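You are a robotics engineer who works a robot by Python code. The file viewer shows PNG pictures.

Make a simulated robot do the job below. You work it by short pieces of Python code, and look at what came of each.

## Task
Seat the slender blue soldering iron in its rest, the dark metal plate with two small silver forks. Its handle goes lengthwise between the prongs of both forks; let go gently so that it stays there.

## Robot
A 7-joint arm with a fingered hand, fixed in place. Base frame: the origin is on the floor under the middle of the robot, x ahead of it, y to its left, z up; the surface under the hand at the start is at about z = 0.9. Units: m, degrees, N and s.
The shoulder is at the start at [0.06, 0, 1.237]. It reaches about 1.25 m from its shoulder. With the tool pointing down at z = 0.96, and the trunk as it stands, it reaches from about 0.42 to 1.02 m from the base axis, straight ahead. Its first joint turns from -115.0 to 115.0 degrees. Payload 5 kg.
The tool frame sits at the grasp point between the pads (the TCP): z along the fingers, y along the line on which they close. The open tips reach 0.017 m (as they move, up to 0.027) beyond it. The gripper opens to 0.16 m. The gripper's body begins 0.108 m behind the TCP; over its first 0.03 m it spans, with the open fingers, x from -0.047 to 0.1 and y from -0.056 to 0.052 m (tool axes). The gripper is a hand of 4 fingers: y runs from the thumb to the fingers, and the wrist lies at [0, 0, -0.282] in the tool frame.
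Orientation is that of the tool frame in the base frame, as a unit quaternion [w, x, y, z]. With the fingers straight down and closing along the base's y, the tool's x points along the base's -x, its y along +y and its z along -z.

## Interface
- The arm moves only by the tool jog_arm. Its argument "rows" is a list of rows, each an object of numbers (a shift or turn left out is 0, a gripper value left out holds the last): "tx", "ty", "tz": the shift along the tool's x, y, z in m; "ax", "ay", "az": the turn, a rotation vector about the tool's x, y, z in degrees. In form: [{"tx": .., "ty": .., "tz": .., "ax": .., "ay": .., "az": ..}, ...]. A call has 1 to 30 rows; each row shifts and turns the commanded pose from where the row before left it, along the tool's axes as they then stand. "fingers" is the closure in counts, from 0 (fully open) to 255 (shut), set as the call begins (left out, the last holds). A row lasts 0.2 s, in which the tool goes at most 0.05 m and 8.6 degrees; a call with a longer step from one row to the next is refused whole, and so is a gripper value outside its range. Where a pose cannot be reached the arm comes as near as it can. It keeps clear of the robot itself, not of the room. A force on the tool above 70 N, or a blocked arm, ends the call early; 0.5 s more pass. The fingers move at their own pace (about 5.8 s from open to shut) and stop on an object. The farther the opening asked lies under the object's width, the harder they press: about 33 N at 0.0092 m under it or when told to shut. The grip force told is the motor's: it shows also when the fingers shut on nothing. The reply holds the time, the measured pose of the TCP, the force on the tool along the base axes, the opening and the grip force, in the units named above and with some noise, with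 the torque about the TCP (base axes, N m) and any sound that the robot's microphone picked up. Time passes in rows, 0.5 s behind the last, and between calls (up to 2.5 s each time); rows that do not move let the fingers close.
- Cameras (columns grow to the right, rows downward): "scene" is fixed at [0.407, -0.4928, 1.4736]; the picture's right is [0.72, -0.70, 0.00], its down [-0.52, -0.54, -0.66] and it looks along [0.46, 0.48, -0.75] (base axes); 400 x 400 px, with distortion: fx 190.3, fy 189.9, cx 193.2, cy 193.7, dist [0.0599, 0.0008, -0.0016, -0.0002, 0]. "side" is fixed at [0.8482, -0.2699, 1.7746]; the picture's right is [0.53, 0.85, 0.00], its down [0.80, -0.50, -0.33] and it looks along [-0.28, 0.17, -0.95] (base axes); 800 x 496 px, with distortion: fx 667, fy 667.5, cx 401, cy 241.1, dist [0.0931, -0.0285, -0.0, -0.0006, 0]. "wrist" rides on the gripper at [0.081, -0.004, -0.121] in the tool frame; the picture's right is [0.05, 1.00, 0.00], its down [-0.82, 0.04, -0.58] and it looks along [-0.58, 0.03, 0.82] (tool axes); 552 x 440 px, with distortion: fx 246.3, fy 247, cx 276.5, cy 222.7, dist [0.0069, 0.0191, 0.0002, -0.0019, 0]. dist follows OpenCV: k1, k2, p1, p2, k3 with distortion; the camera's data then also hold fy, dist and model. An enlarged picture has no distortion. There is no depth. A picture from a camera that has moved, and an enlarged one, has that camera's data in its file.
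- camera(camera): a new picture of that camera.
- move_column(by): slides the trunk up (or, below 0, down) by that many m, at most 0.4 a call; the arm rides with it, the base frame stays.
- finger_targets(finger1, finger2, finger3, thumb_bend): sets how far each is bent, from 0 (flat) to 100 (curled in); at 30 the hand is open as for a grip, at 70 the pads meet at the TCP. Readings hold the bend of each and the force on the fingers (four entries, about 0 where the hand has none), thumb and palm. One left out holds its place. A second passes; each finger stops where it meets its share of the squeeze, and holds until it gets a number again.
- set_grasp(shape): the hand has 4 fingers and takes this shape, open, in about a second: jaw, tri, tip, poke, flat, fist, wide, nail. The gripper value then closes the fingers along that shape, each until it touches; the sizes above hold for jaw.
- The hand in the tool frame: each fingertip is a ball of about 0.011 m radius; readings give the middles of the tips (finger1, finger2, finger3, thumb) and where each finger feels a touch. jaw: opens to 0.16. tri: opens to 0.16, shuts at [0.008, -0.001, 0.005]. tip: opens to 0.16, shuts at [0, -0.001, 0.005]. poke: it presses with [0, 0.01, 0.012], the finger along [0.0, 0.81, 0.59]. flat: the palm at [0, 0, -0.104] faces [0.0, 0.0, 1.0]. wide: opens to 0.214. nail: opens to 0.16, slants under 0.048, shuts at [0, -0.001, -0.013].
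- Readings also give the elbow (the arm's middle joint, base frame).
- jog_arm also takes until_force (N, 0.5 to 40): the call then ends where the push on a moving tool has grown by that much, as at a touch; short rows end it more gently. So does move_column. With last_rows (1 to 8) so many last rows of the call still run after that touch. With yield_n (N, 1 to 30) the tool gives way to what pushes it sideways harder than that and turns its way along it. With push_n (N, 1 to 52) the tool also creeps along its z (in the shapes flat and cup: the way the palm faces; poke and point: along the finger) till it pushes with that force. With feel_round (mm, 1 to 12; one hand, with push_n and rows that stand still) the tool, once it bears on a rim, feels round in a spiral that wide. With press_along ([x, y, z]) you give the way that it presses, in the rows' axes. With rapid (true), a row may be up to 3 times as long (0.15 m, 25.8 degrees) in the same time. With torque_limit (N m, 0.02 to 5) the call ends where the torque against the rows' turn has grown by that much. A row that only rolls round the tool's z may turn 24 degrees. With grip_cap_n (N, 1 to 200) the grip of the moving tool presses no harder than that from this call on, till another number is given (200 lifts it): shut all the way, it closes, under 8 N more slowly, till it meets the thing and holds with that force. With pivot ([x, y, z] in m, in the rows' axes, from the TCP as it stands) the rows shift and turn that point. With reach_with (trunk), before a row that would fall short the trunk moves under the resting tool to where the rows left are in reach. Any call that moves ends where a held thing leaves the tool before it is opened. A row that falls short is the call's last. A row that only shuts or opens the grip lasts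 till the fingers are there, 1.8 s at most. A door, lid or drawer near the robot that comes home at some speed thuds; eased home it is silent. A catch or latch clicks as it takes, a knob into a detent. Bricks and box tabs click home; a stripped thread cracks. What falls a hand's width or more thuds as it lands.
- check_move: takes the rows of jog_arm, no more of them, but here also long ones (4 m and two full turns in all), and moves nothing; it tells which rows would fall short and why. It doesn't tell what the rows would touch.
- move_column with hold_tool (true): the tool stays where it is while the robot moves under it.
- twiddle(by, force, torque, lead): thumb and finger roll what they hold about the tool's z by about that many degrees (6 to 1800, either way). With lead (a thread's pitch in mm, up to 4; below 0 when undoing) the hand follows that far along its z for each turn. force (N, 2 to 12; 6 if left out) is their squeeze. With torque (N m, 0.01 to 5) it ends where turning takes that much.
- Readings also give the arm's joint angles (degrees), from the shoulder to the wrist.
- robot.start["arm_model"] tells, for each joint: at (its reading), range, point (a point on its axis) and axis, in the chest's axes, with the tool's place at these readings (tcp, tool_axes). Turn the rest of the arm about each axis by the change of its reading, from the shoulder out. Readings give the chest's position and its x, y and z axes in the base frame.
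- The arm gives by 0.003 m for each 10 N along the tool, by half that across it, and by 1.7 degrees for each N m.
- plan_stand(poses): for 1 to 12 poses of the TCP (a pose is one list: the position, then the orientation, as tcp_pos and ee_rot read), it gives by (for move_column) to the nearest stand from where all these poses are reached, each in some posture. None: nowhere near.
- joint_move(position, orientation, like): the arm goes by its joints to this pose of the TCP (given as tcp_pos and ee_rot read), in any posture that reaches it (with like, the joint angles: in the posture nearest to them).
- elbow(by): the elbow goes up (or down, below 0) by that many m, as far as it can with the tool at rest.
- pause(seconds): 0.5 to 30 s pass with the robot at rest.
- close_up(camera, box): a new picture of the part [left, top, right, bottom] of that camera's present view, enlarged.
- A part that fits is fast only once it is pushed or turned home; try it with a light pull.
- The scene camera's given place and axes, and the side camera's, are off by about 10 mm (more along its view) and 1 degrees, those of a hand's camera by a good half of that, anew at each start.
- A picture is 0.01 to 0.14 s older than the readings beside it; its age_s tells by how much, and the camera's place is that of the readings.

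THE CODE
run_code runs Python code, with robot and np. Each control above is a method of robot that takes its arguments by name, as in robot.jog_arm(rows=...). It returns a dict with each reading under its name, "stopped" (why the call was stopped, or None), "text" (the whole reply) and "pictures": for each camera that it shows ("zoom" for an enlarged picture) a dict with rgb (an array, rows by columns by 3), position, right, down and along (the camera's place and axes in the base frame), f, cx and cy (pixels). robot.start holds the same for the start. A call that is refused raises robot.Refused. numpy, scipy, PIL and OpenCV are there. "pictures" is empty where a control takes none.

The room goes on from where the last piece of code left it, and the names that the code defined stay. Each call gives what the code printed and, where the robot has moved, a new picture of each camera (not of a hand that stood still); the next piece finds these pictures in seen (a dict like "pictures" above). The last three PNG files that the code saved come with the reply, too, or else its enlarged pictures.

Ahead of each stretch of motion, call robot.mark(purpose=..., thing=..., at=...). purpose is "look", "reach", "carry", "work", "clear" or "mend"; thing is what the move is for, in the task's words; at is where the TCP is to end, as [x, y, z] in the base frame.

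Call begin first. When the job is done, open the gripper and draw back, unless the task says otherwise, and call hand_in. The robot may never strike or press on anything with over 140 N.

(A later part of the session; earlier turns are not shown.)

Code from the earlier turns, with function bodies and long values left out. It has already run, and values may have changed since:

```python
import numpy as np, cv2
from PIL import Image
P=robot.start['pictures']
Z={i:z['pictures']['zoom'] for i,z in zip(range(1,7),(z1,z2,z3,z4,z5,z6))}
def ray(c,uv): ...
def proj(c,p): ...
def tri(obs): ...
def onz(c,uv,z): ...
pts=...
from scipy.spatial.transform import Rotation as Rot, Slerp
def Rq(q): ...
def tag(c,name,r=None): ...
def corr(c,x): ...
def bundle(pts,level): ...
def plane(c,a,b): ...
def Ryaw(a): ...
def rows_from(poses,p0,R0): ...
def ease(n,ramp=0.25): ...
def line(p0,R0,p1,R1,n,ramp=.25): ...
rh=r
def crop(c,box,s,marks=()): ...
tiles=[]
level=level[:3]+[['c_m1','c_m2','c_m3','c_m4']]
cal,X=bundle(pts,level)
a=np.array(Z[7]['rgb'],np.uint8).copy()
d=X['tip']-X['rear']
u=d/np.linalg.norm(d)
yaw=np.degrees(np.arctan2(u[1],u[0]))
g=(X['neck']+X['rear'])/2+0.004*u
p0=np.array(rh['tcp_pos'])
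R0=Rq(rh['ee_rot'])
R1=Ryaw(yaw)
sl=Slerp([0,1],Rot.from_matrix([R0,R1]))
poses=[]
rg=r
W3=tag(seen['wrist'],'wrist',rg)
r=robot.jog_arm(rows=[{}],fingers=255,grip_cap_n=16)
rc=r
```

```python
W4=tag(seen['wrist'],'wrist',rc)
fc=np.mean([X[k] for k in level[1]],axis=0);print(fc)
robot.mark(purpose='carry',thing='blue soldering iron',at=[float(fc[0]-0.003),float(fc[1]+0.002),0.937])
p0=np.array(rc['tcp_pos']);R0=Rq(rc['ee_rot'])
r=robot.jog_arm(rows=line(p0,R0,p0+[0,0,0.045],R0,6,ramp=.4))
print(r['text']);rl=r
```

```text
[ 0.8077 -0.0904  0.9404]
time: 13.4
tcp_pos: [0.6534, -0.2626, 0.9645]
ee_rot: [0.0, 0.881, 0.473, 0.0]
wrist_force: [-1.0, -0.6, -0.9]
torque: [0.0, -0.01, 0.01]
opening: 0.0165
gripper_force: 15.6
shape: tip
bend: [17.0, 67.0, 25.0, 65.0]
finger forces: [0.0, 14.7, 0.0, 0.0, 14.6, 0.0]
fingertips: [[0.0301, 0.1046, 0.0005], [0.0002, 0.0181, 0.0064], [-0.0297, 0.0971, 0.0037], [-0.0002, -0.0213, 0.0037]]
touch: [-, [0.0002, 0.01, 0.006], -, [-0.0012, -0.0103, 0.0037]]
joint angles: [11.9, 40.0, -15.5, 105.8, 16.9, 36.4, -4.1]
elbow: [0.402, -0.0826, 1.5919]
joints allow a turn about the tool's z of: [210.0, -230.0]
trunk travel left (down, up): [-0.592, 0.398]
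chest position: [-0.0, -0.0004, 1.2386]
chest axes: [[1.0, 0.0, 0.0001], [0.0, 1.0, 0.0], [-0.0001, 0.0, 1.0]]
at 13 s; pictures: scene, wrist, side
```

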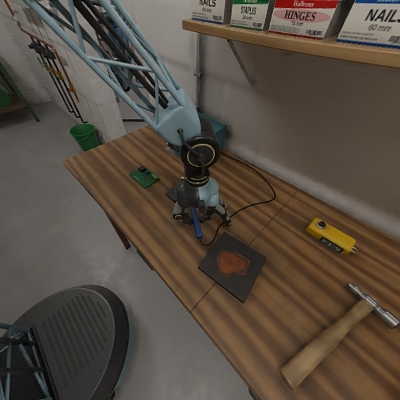

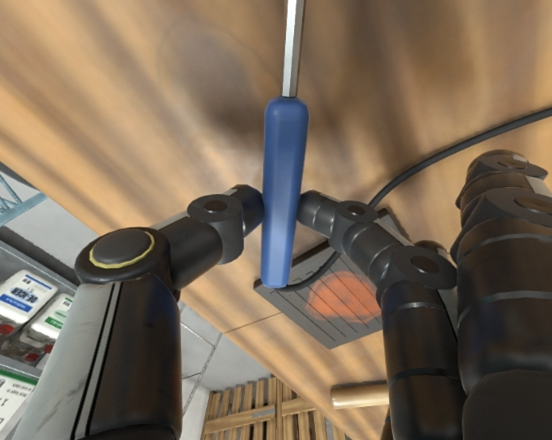

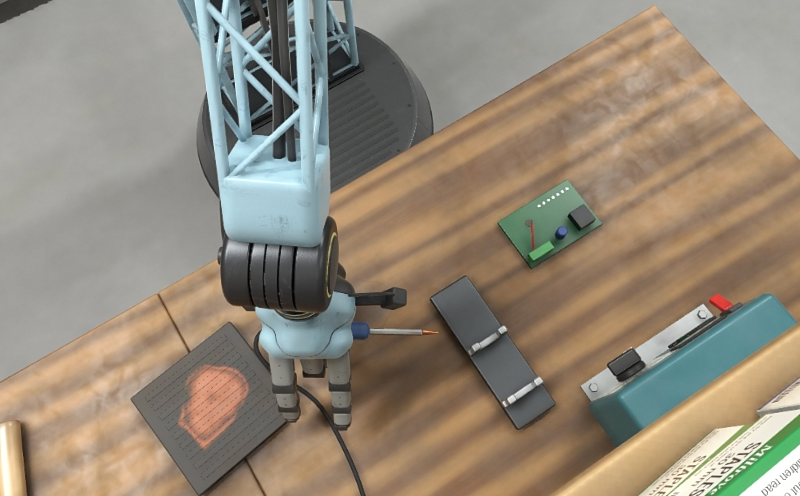

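```python
C={n:corr(P[n],cal) for n in P}
st=tri([(C['wrist'],(331,304)),(C['scene'],(197,141))]);print('station top corner',st)
kn=tri([(C['wrist'],(355,270)),(C['side'],(624,362))]);print('knob',kn)
print('station base corner',onz(C['side'],(590,405),0.9),onz(C['wrist'],(321,257),0.9))
# iron in the tool frame
W5=tag(seen['wrist'],'wrist',rl)
def iron_axis(c,zt=0.0075,vs=range(120,275,6)):
    cc=corr(c,cal);a=np.array(c['rgb']).astype(int);m=(a[...,2]-a[...,0]>28);out=[]
    for v in vs:
        i=np.nonzero(m[v,230:340])[0]+230
        if len(i)<10: continue
        e=[c['R'].T@(onz(cc,(uu,v),c['tcp'][2]-zt)-c['tcp']) for uu in(i.min()-.5,i.max()+.5)]
        out.append(np.r_[(e[0]+e[1])[:2]/2,e[1][1]-e[0][1]])
    out=np.array(out);k=np.polyfit(out[:,0],out[:,1],1);return np.degrees(k[0]),k[1],np.median(out[:,2])
for c in(W3,W4,W5): print(iron_axis(c))
ax=(X['p_near_R']+X['p_near_L']-X['p_far_R']-X['p_far_L']);ax2=X['c_near_R']+X['c_near_L']-X['c_far_R']-X['c_far_L']
print(np.degrees(np.arctan2(ax[1],ax[0])),np.degrees(np.arctan2(ax2[1],ax2[0])))
da,dy,_=iron_axis(W5)
p0=np.array(rl['tcp_pos']);R0=Rq(rl['ee_rot'])
R1=Ryaw(180+da);p1=np.array([fc[0]-0.003,fc[1]-dy,0.978])
n=24;S=ease(n,.3);SR=np.r_[ease(n-3,.25),1,1,1];sl=Slerp([0,1],Rot.from_matrix([R0,R1]))
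poses=[]
for i,(s,sr) in enumerate(zip(S,SR)):
    p=p0+(p1-p0)*s;t=(i+1)/n
    p[2]=p0[2]+(p1[2]-p0[2])*np.sin(min(1,t/.35)*np.pi/2)+0.010*np.sin(np.pi*t)
    poses.append((p,sl(min(1,sr)).as_matrix()))
rows=rows_from(poses,p0,R0);print(max(abs(r['az']) for r in rows),p1)
for nm,t in dict(f1=[.03,.115,0],f3=[-.03,.115,0],rear=[-.065,0,0],tip=[.143,0,0]).items():
    q=np.array([p+R@t for p,R in poses]);print(nm,'max x',q[:,0].max().round(3),'station',np.linalg.norm((q-st[0])[:,:2],axis=1).min().round(3),'knob',np.linalg.norm((q-kn[0])[:,:2],axis=1).min().round(3))
print(robot.check_move(rows=rows+[dict(tz=.045)])['text'])
```

```text
station top corner (array([ 0.8902, -0.0301,  1.0346]), [2.3, 2.3])
knob (array([0.8812, 0.0228, 0.9653]), [0.0, 0.0])
station base corner [ 0.9035 -0.0237  0.9   ] [ 0.9138 -0.0228  0.9   ]
(np.float64(-0.009154362861305339), np.float64(-0.0007841675560615363), np.float64(0.02035784955339107))
(np.float64(-0.021896090389888222), np.float64(0.00021453993499047187), np.float64(0.02035625402192287))
(np.float64(-0.12014202280847935), np.float64(-0.001248476400841103), np.float64(0.020020916944177108))
179.9745227517383 -179.96678489567788
7.1720890036268825 [ 0.8047 -0.0892  0.978 ]
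f1 max x 0.806 station 0.101 knob 0.106
f3 max x 0.838 station 0.059 knob 0.046
rear max x 0.87 station 0.063 knob 0.113
tip max x 0.731 station 0.194 knob 0.217
every row is in reach
fingertips at the last pose, as now bent (base frame): [[0.778, 0.017, 0.931], [0.807, -0.071, 0.926], [0.838, 0.008, 0.928], [0.807, -0.11, 0.928]]
at 13 s; pictures: scene, wrist, side
```

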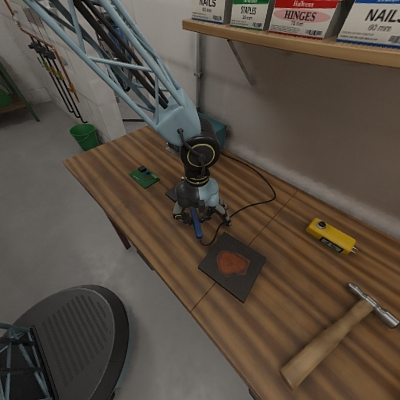

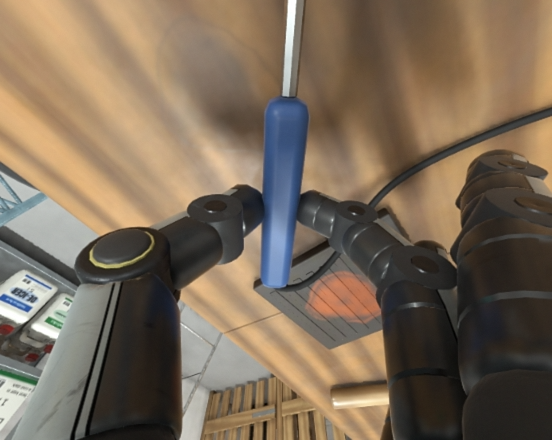

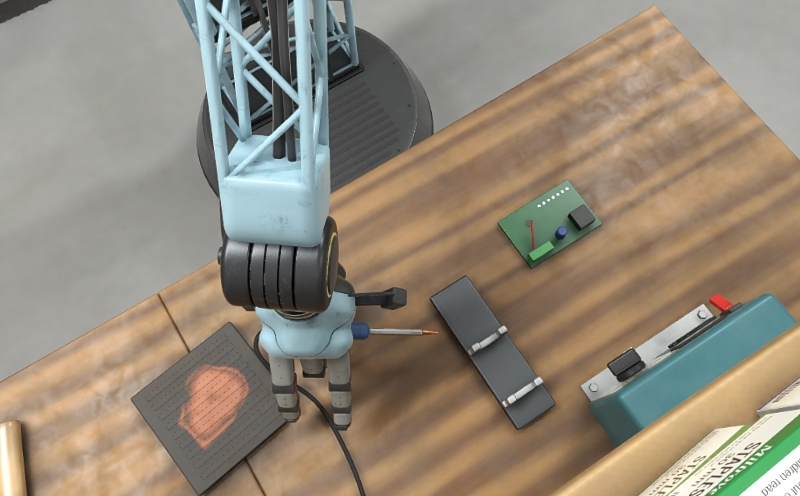

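```python
robot.mark(purpose='carry',thing='blue soldering iron',at=[float(p1[0]),float(p1[1]),0.937])
r=robot.jog_arm(rows=rows)
print(r['text']);ro=r
```

```text
time: 18.5
tcp_pos: [0.8074, -0.0891, 0.9767]
ee_rot: [0.001, 0.005, 1.0, -0.001]
wrist_force: [0.4, 0.4, -1.0]
torque: [-0.02, 0.06, 0.03]
opening: 0.0165
gripper_force: 15.9
shape: tip
bend: [17.0, 67.0, 25.0, 65.0]
finger forces: [0.0, 14.6, 0.0, 0.0, 14.7, 0.0]
fingertips: [[0.0303, 0.1038, 0.0003], [0.0002, 0.0181, 0.0064], [-0.0297, 0.0971, 0.0037], [-0.0002, -0.0213, 0.0037]]
touch: [-, [0.0001, 0.0102, 0.0059], -, [-0.0006, -0.011, 0.0038]]
joint angles: [16.5, 47.4, 14.7, 87.6, -15.0, 46.9, -85.4]
elbow: [0.4437, -0.1008, 1.5413]
joints allow a turn about the tool's z of: [310.0, -110.0]
trunk travel left (down, up): [-0.592, 0.398]
chest position: [0.0003, -0.0004, 1.2386]
chest axes: [[1.0, 0.0, -0.0002], [0.0, 1.0, 0.0], [0.0002, 0.0, 1.0]]
at 19 s; pictures: scene, wrist, side
```

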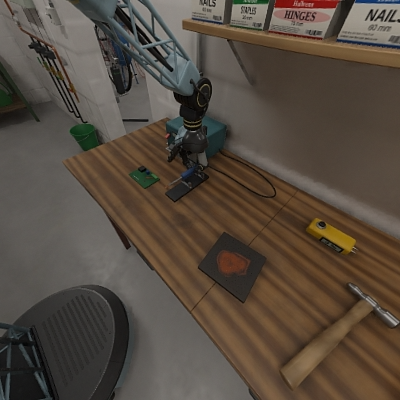

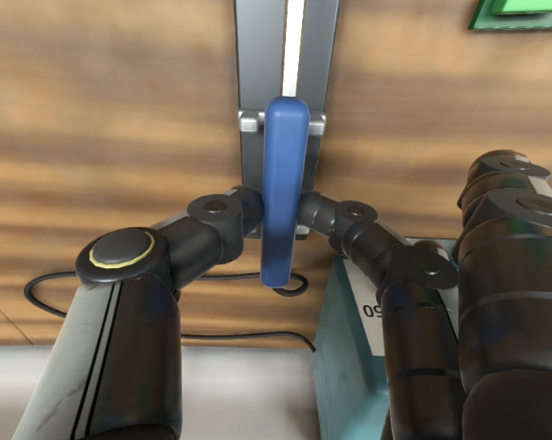

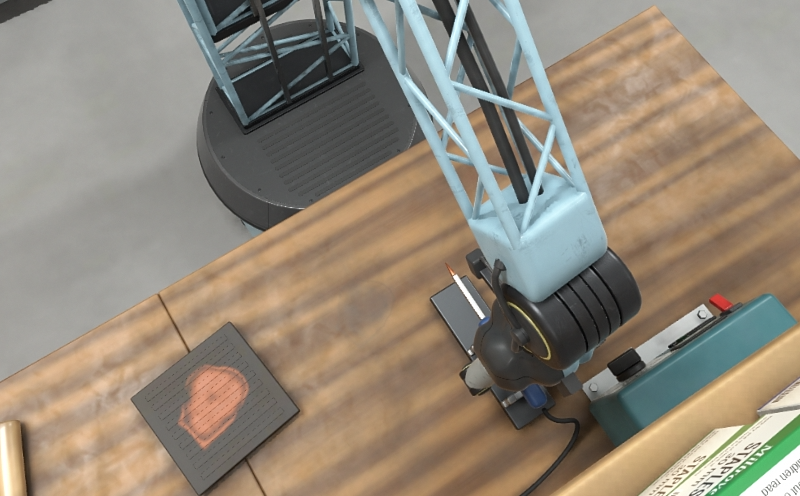

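```python
W6=tag(seen['wrist'],'wrist',ro)
Z[10]=tag(robot.close_up(camera='wrist',box=[185,95,385,255])['pictures']['zoom'],'wrist',ro)
Z[11]=tag(robot.close_up(camera='scene',box=[158,138,226,206])['pictures']['zoom'],'scene',ro)
print(iron_axis(W6))
a=np.array(Image.fromarray(np.array(Z[10]['rgb'],np.uint8)).resize((1104,886),Image.BICUBIC))
for k in level[1]+level[2]:
    q=proj(corr(Z[10],cal),X[k]);print(k,q);cv2.drawMarker(a,tuple(int(round(2*v+.5)) for v in q),(255,0,0),cv2.MARKER_CROSS,12,1)
Image.fromarray(a).save('t.png')
Image.fromarray(np.array(Z[11]['rgb'],np.uint8)).resize((800,800),Image.BICUBIC).save('t2.png')
```

```text
(np.float64(-0.46121503993777807), np.float64(-0.0007655065455592012), np.float64(0.021750489867682736))
p_near_R [176.2708  91.8478]
p_near_L [361.0609  98.9633]
p_far_R [181.8922 365.5955]
p_far_L [323.7574 370.6536]
c_near_R [ 136.0927 -460.689 ]
c_near_L [ 452.5744 -443.4395]
c_far_R [165.436  392.1064]
c_far_L [331.9659 398.8663]
at 19 s; pictures: t.png, t2.png
```

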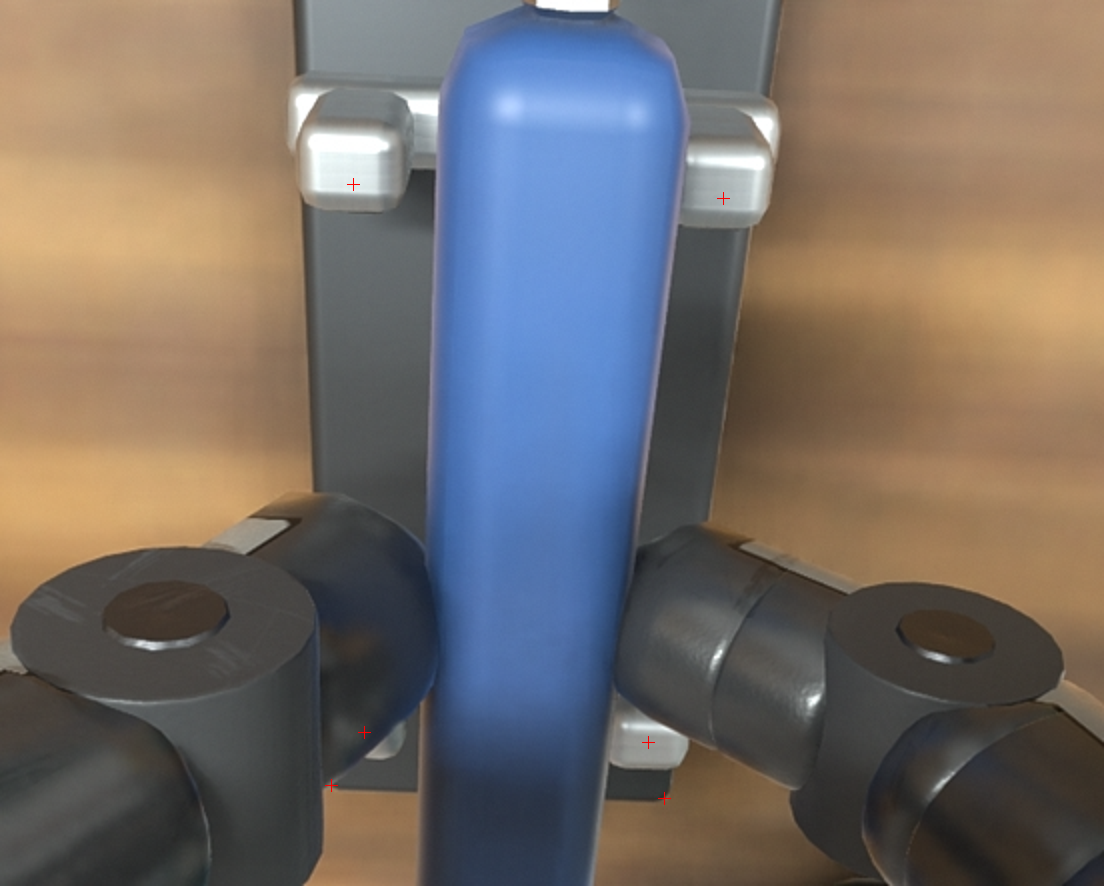

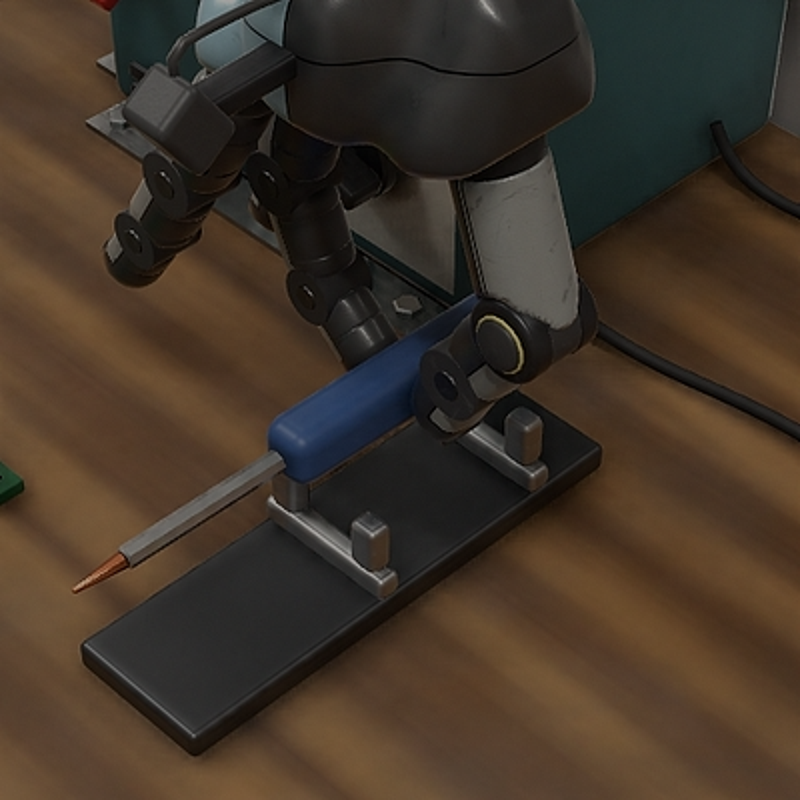

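```python
p0=np.array(ro['tcp_pos']);R0=Rq(ro['ee_rot']);R1=Ryaw(179.8)
tgt=np.array([0.8045,-0.0893]);sl=Slerp([0,1],Rot.from_matrix([R0,R1]))
zs=list(np.linspace(p0[2],0.9465,7)[1:])+[0.9435]+list(np.arange(0.942,0.9295,-0.0012))
poses=[]
for i,z in enumerate(zs):
    k=min(1,(i+1)/3);poses.append((np.r_[p0[:2]+(tgt-p0[:2])*k,z],sl(k).as_matrix()))
robot.mark(purpose='carry',thing='blue soldering iron',at=[0.8045,-0.0893,0.937])
r=robot.jog_arm(rows=rows_from(poses,p0,R0),until_force=2.5)
print(r['text']);rs=r
Z[12]=tag(robot.close_up(camera='wrist',box=[165,95,405,305])['pictures']['zoom'],'wrist',rs)
Z[13]=tag(robot.close_up(camera='scene',box=[158,143,226,211])['pictures']['zoom'],'scene',rs)
```

```text
time: 21.5
tcp_pos: [0.8043, -0.0868, 0.9395]
ee_rot: [0.0, 0.001, 1.0, 0.0]
wrist_force: [-0.9, -0.3, 0.9]
torque: [0.03, 0.02, -0.01]
opening: 0.017
gripper_force: 15.9
shape: tip
bend: [16.0, 67.0, 25.0, 65.0]
finger forces: [0.0, 14.9, 0.0, 0.1, 15.0, 0.0]
fingertips: [[0.0298, 0.1055, 0.001], [0.0002, 0.0181, 0.0064], [-0.0297, 0.0971, 0.0037], [-0.0002, -0.0213, 0.0037]]
touch: [-, [0.0005, 0.0096, 0.0062], -, [-0.0004, -0.0109, 0.0042]]
joint angles: [16.3, 49.9, 14.2, 88.3, -15.9, 43.7, -85.3]
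elbow: [0.454, -0.1053, 1.5265]
joints allow a turn about the tool's z of: [310.0, -110.0]
trunk travel left (down, up): [-0.592, 0.398]
chest position: [0.0001, -0.0004, 1.2386]
chest axes: [[1.0, 0.0, -0.0001], [0.0, 1.0, 0.0], [0.0001, 0.0, 1.0]]
stopped in row 12: the force on the tool changed by as much as was asked; the commanded pose now lies on the row's line, as far along as the tool got
at 22 s; pictures: scene, wrist, side, 029_zoom.png, 030_zoom.png
```

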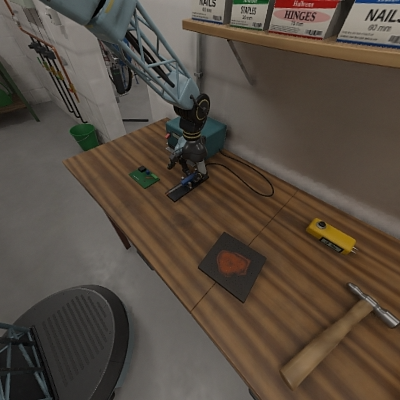

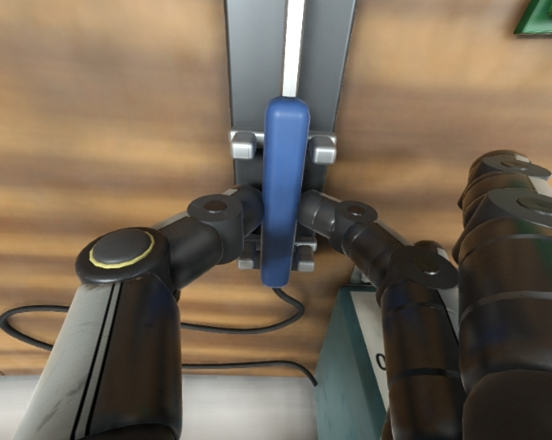

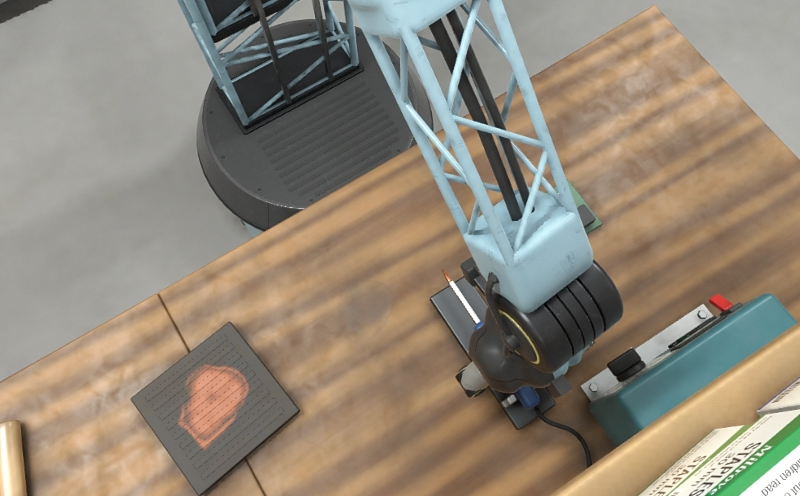

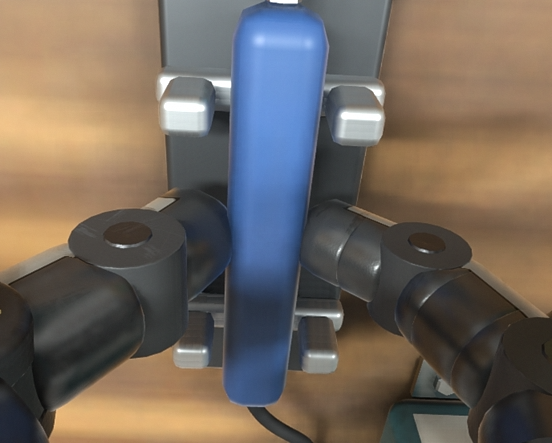

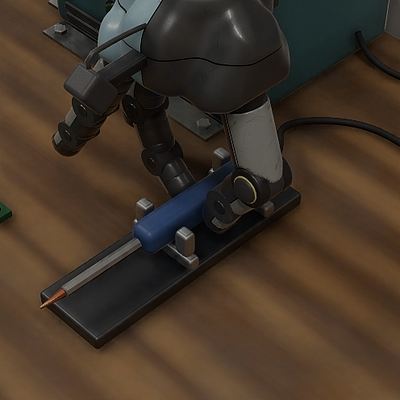

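```python
robot.mark(purpose='clear',thing='blue soldering iron',at=[0.72,-0.087,1.07])
r=robot.jog_arm(rows=[{}],fingers=185)
print(r['text']);rr=r
```

```text
time: 23.1
tcp_pos: [0.8043, -0.0868, 0.9392]
ee_rot: [0.0, 0.001, 1.0, 0.0]
wrist_force: [-0.3, -0.7, -0.2]
mean force: [-0.15, -0.13, 0.55]
torque: [0.05, 0.01, -0.01]
opening: 0.0436
gripper_force: 0.1
shape: tip
bend: [2.0, 59.0, 4.0, 59.0]
finger forces: [0.1, 0.0, 0.0, 0.0, 0.0, 0.1]
fingertips: [[0.0303, 0.1239, -0.014], [0.0002, 0.0314, 0.0064], [-0.0302, 0.1201, -0.0108], [0.0, -0.0339, 0.0046]]
joint angles: [16.3, 49.9, 14.2, 88.3, -15.9, 43.7, -85.3]
elbow: [0.457, -0.1019, 1.5237]
joints allow a turn about the tool's z of: [310.0, -110.0]
trunk travel left (down, up): [-0.592, 0.398]
chest position: [0.0002, -0.0004, 1.2386]
chest axes: [[1.0, 0.0, -0.0001], [0.0, 1.0, 0.0], [0.0001, 0.0, 1.0]]
at 23 s; pictures: scene, wrist, side
```

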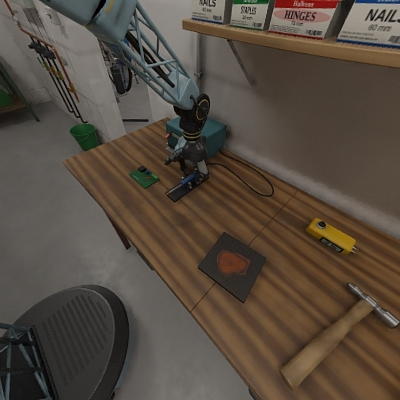

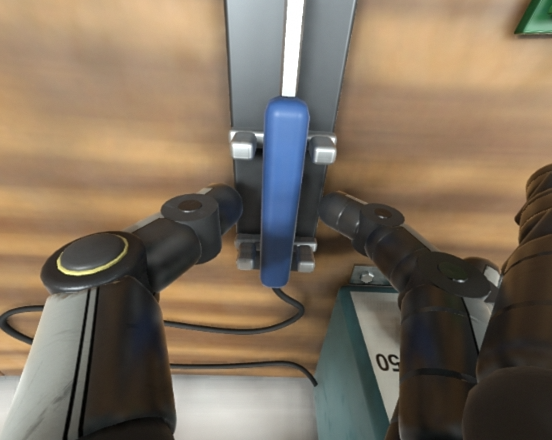

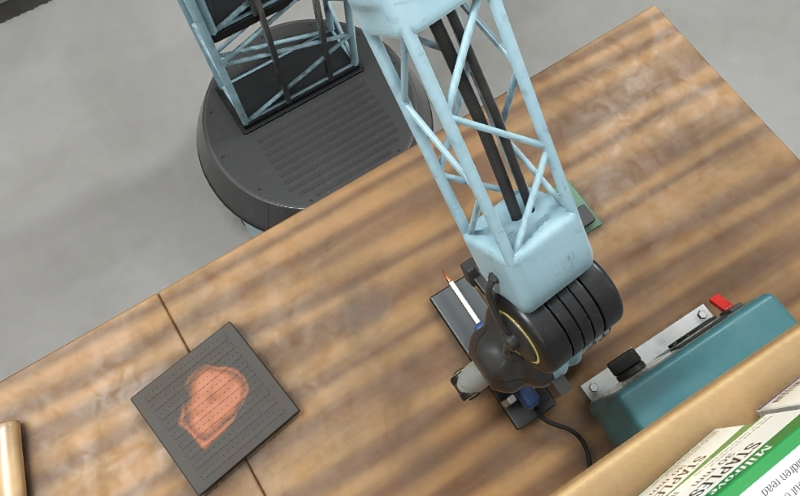

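```python
p0=np.array(rr['tcp_pos']);R0=Rq(rr['ee_rot'])
B=[p0,p0+[0,0,0.075],p0+[-0.02,0,0.10],np.array([0.68,p0[1],1.08])]
robot.mark(purpose='clear',thing='blue soldering iron',at=B[3].tolist())
poses=[((1-s)**3*B[0]+3*s*(1-s)**2*B[1]+3*s*s*(1-s)*B[2]+s**3*B[3],R0) for s in ease(16,.25)]
r=robot.jog_arm(rows=rows_from(poses,p0,R0),fingers=0)
print(r['text']);re_=r
Z[14]=tag(robot.close_up(camera='side',box=[420,255,570,445])['pictures']['zoom'],'side',r)
Z[15]=tag(robot.close_up(camera='scene',box=[155,155,225,225])['pictures']['zoom'],'scene',r)
Z[16]=tag(robot.close_up(camera='wrist',box=[200,100,360,270])['pictures']['zoom'],'wrist',r)
```

```text
time: 26.6
tcp_pos: [0.6803, -0.0882, 1.0805]
ee_rot: [0.0, 0.0, 1.0, 0.002]
wrist_force: [-0.3, 0.1, 0.0]
torque: [-0.03, -0.03, 0.02]
opening: 0.1598
gripper_force: 0.0
shape: tip
bend: [2.0, 30.0, 3.0, 30.0]
finger forces: [0.0, 0.0, 0.0, 0.0, 0.0, 0.1]
fingertips: [[0.0295, 0.1235, -0.0151], [0.0004, 0.0911, 0.0065], [-0.0299, 0.1218, -0.0121], [-0.0006, -0.0919, 0.0038]]
joint angles: [22.5, 28.8, 18.1, 107.4, -11.8, 45.6, -88.1]
elbow: [0.319, -0.0958, 1.6556]
joints allow a turn about the tool's z of: [320.0, -120.0]
trunk travel left (down, up): [-0.592, 0.398]
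chest position: [0.0001, -0.0004, 1.2386]
chest axes: [[1.0, 0.0, -0.0001], [0.0, 1.0, 0.0], [0.0001, 0.0, 1.0]]
at 27 s; pictures: scene, wrist, side, 035_zoom.png, 036_zoom.png, 037_zoom.png
```

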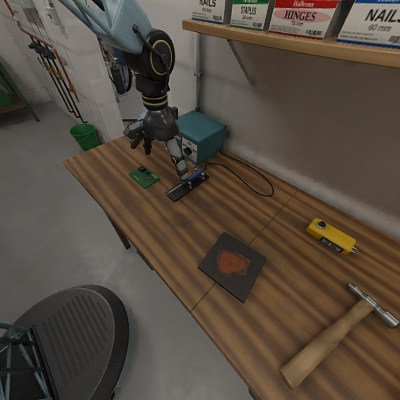

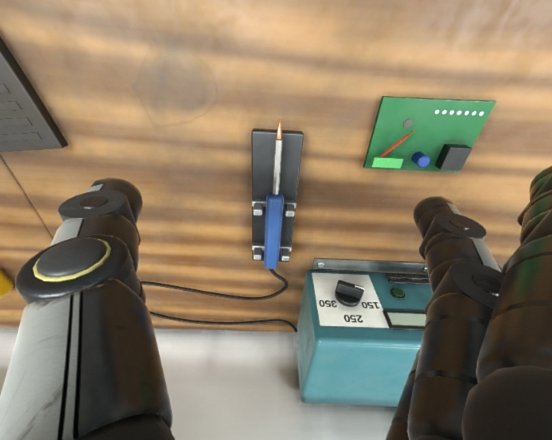

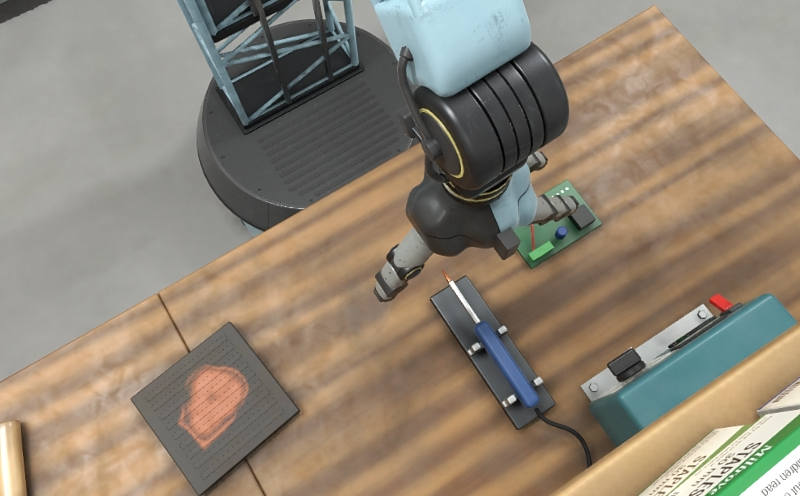

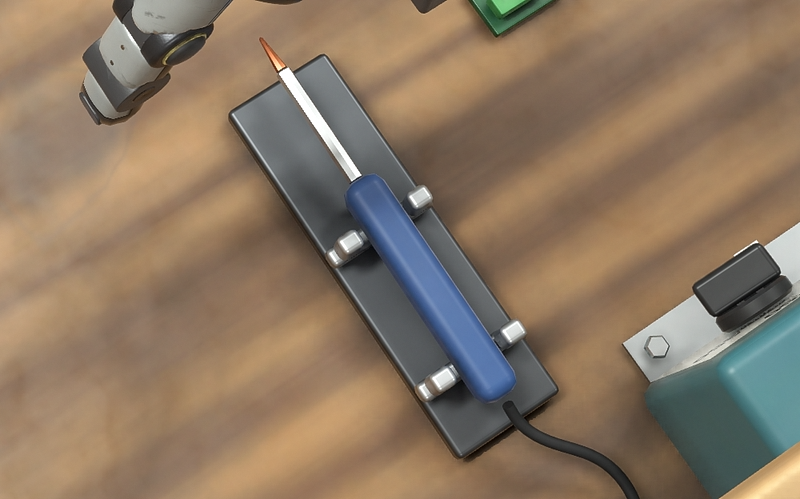

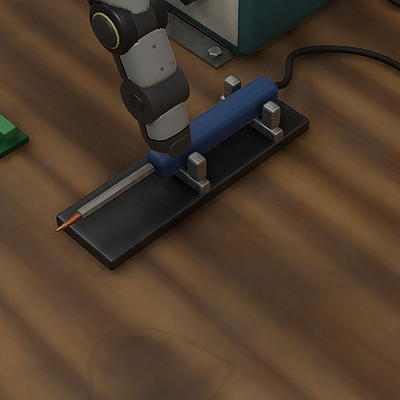

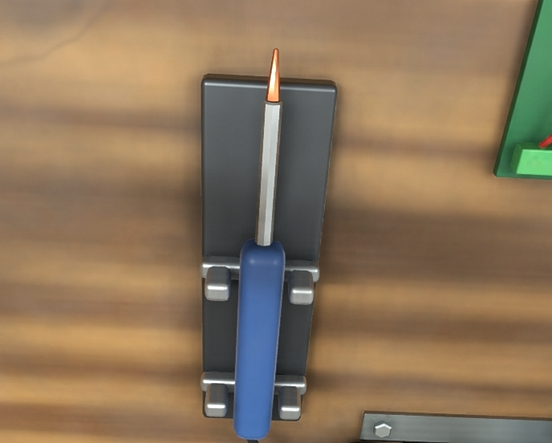

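Request:
hand_in()

```text
Handed in.
```

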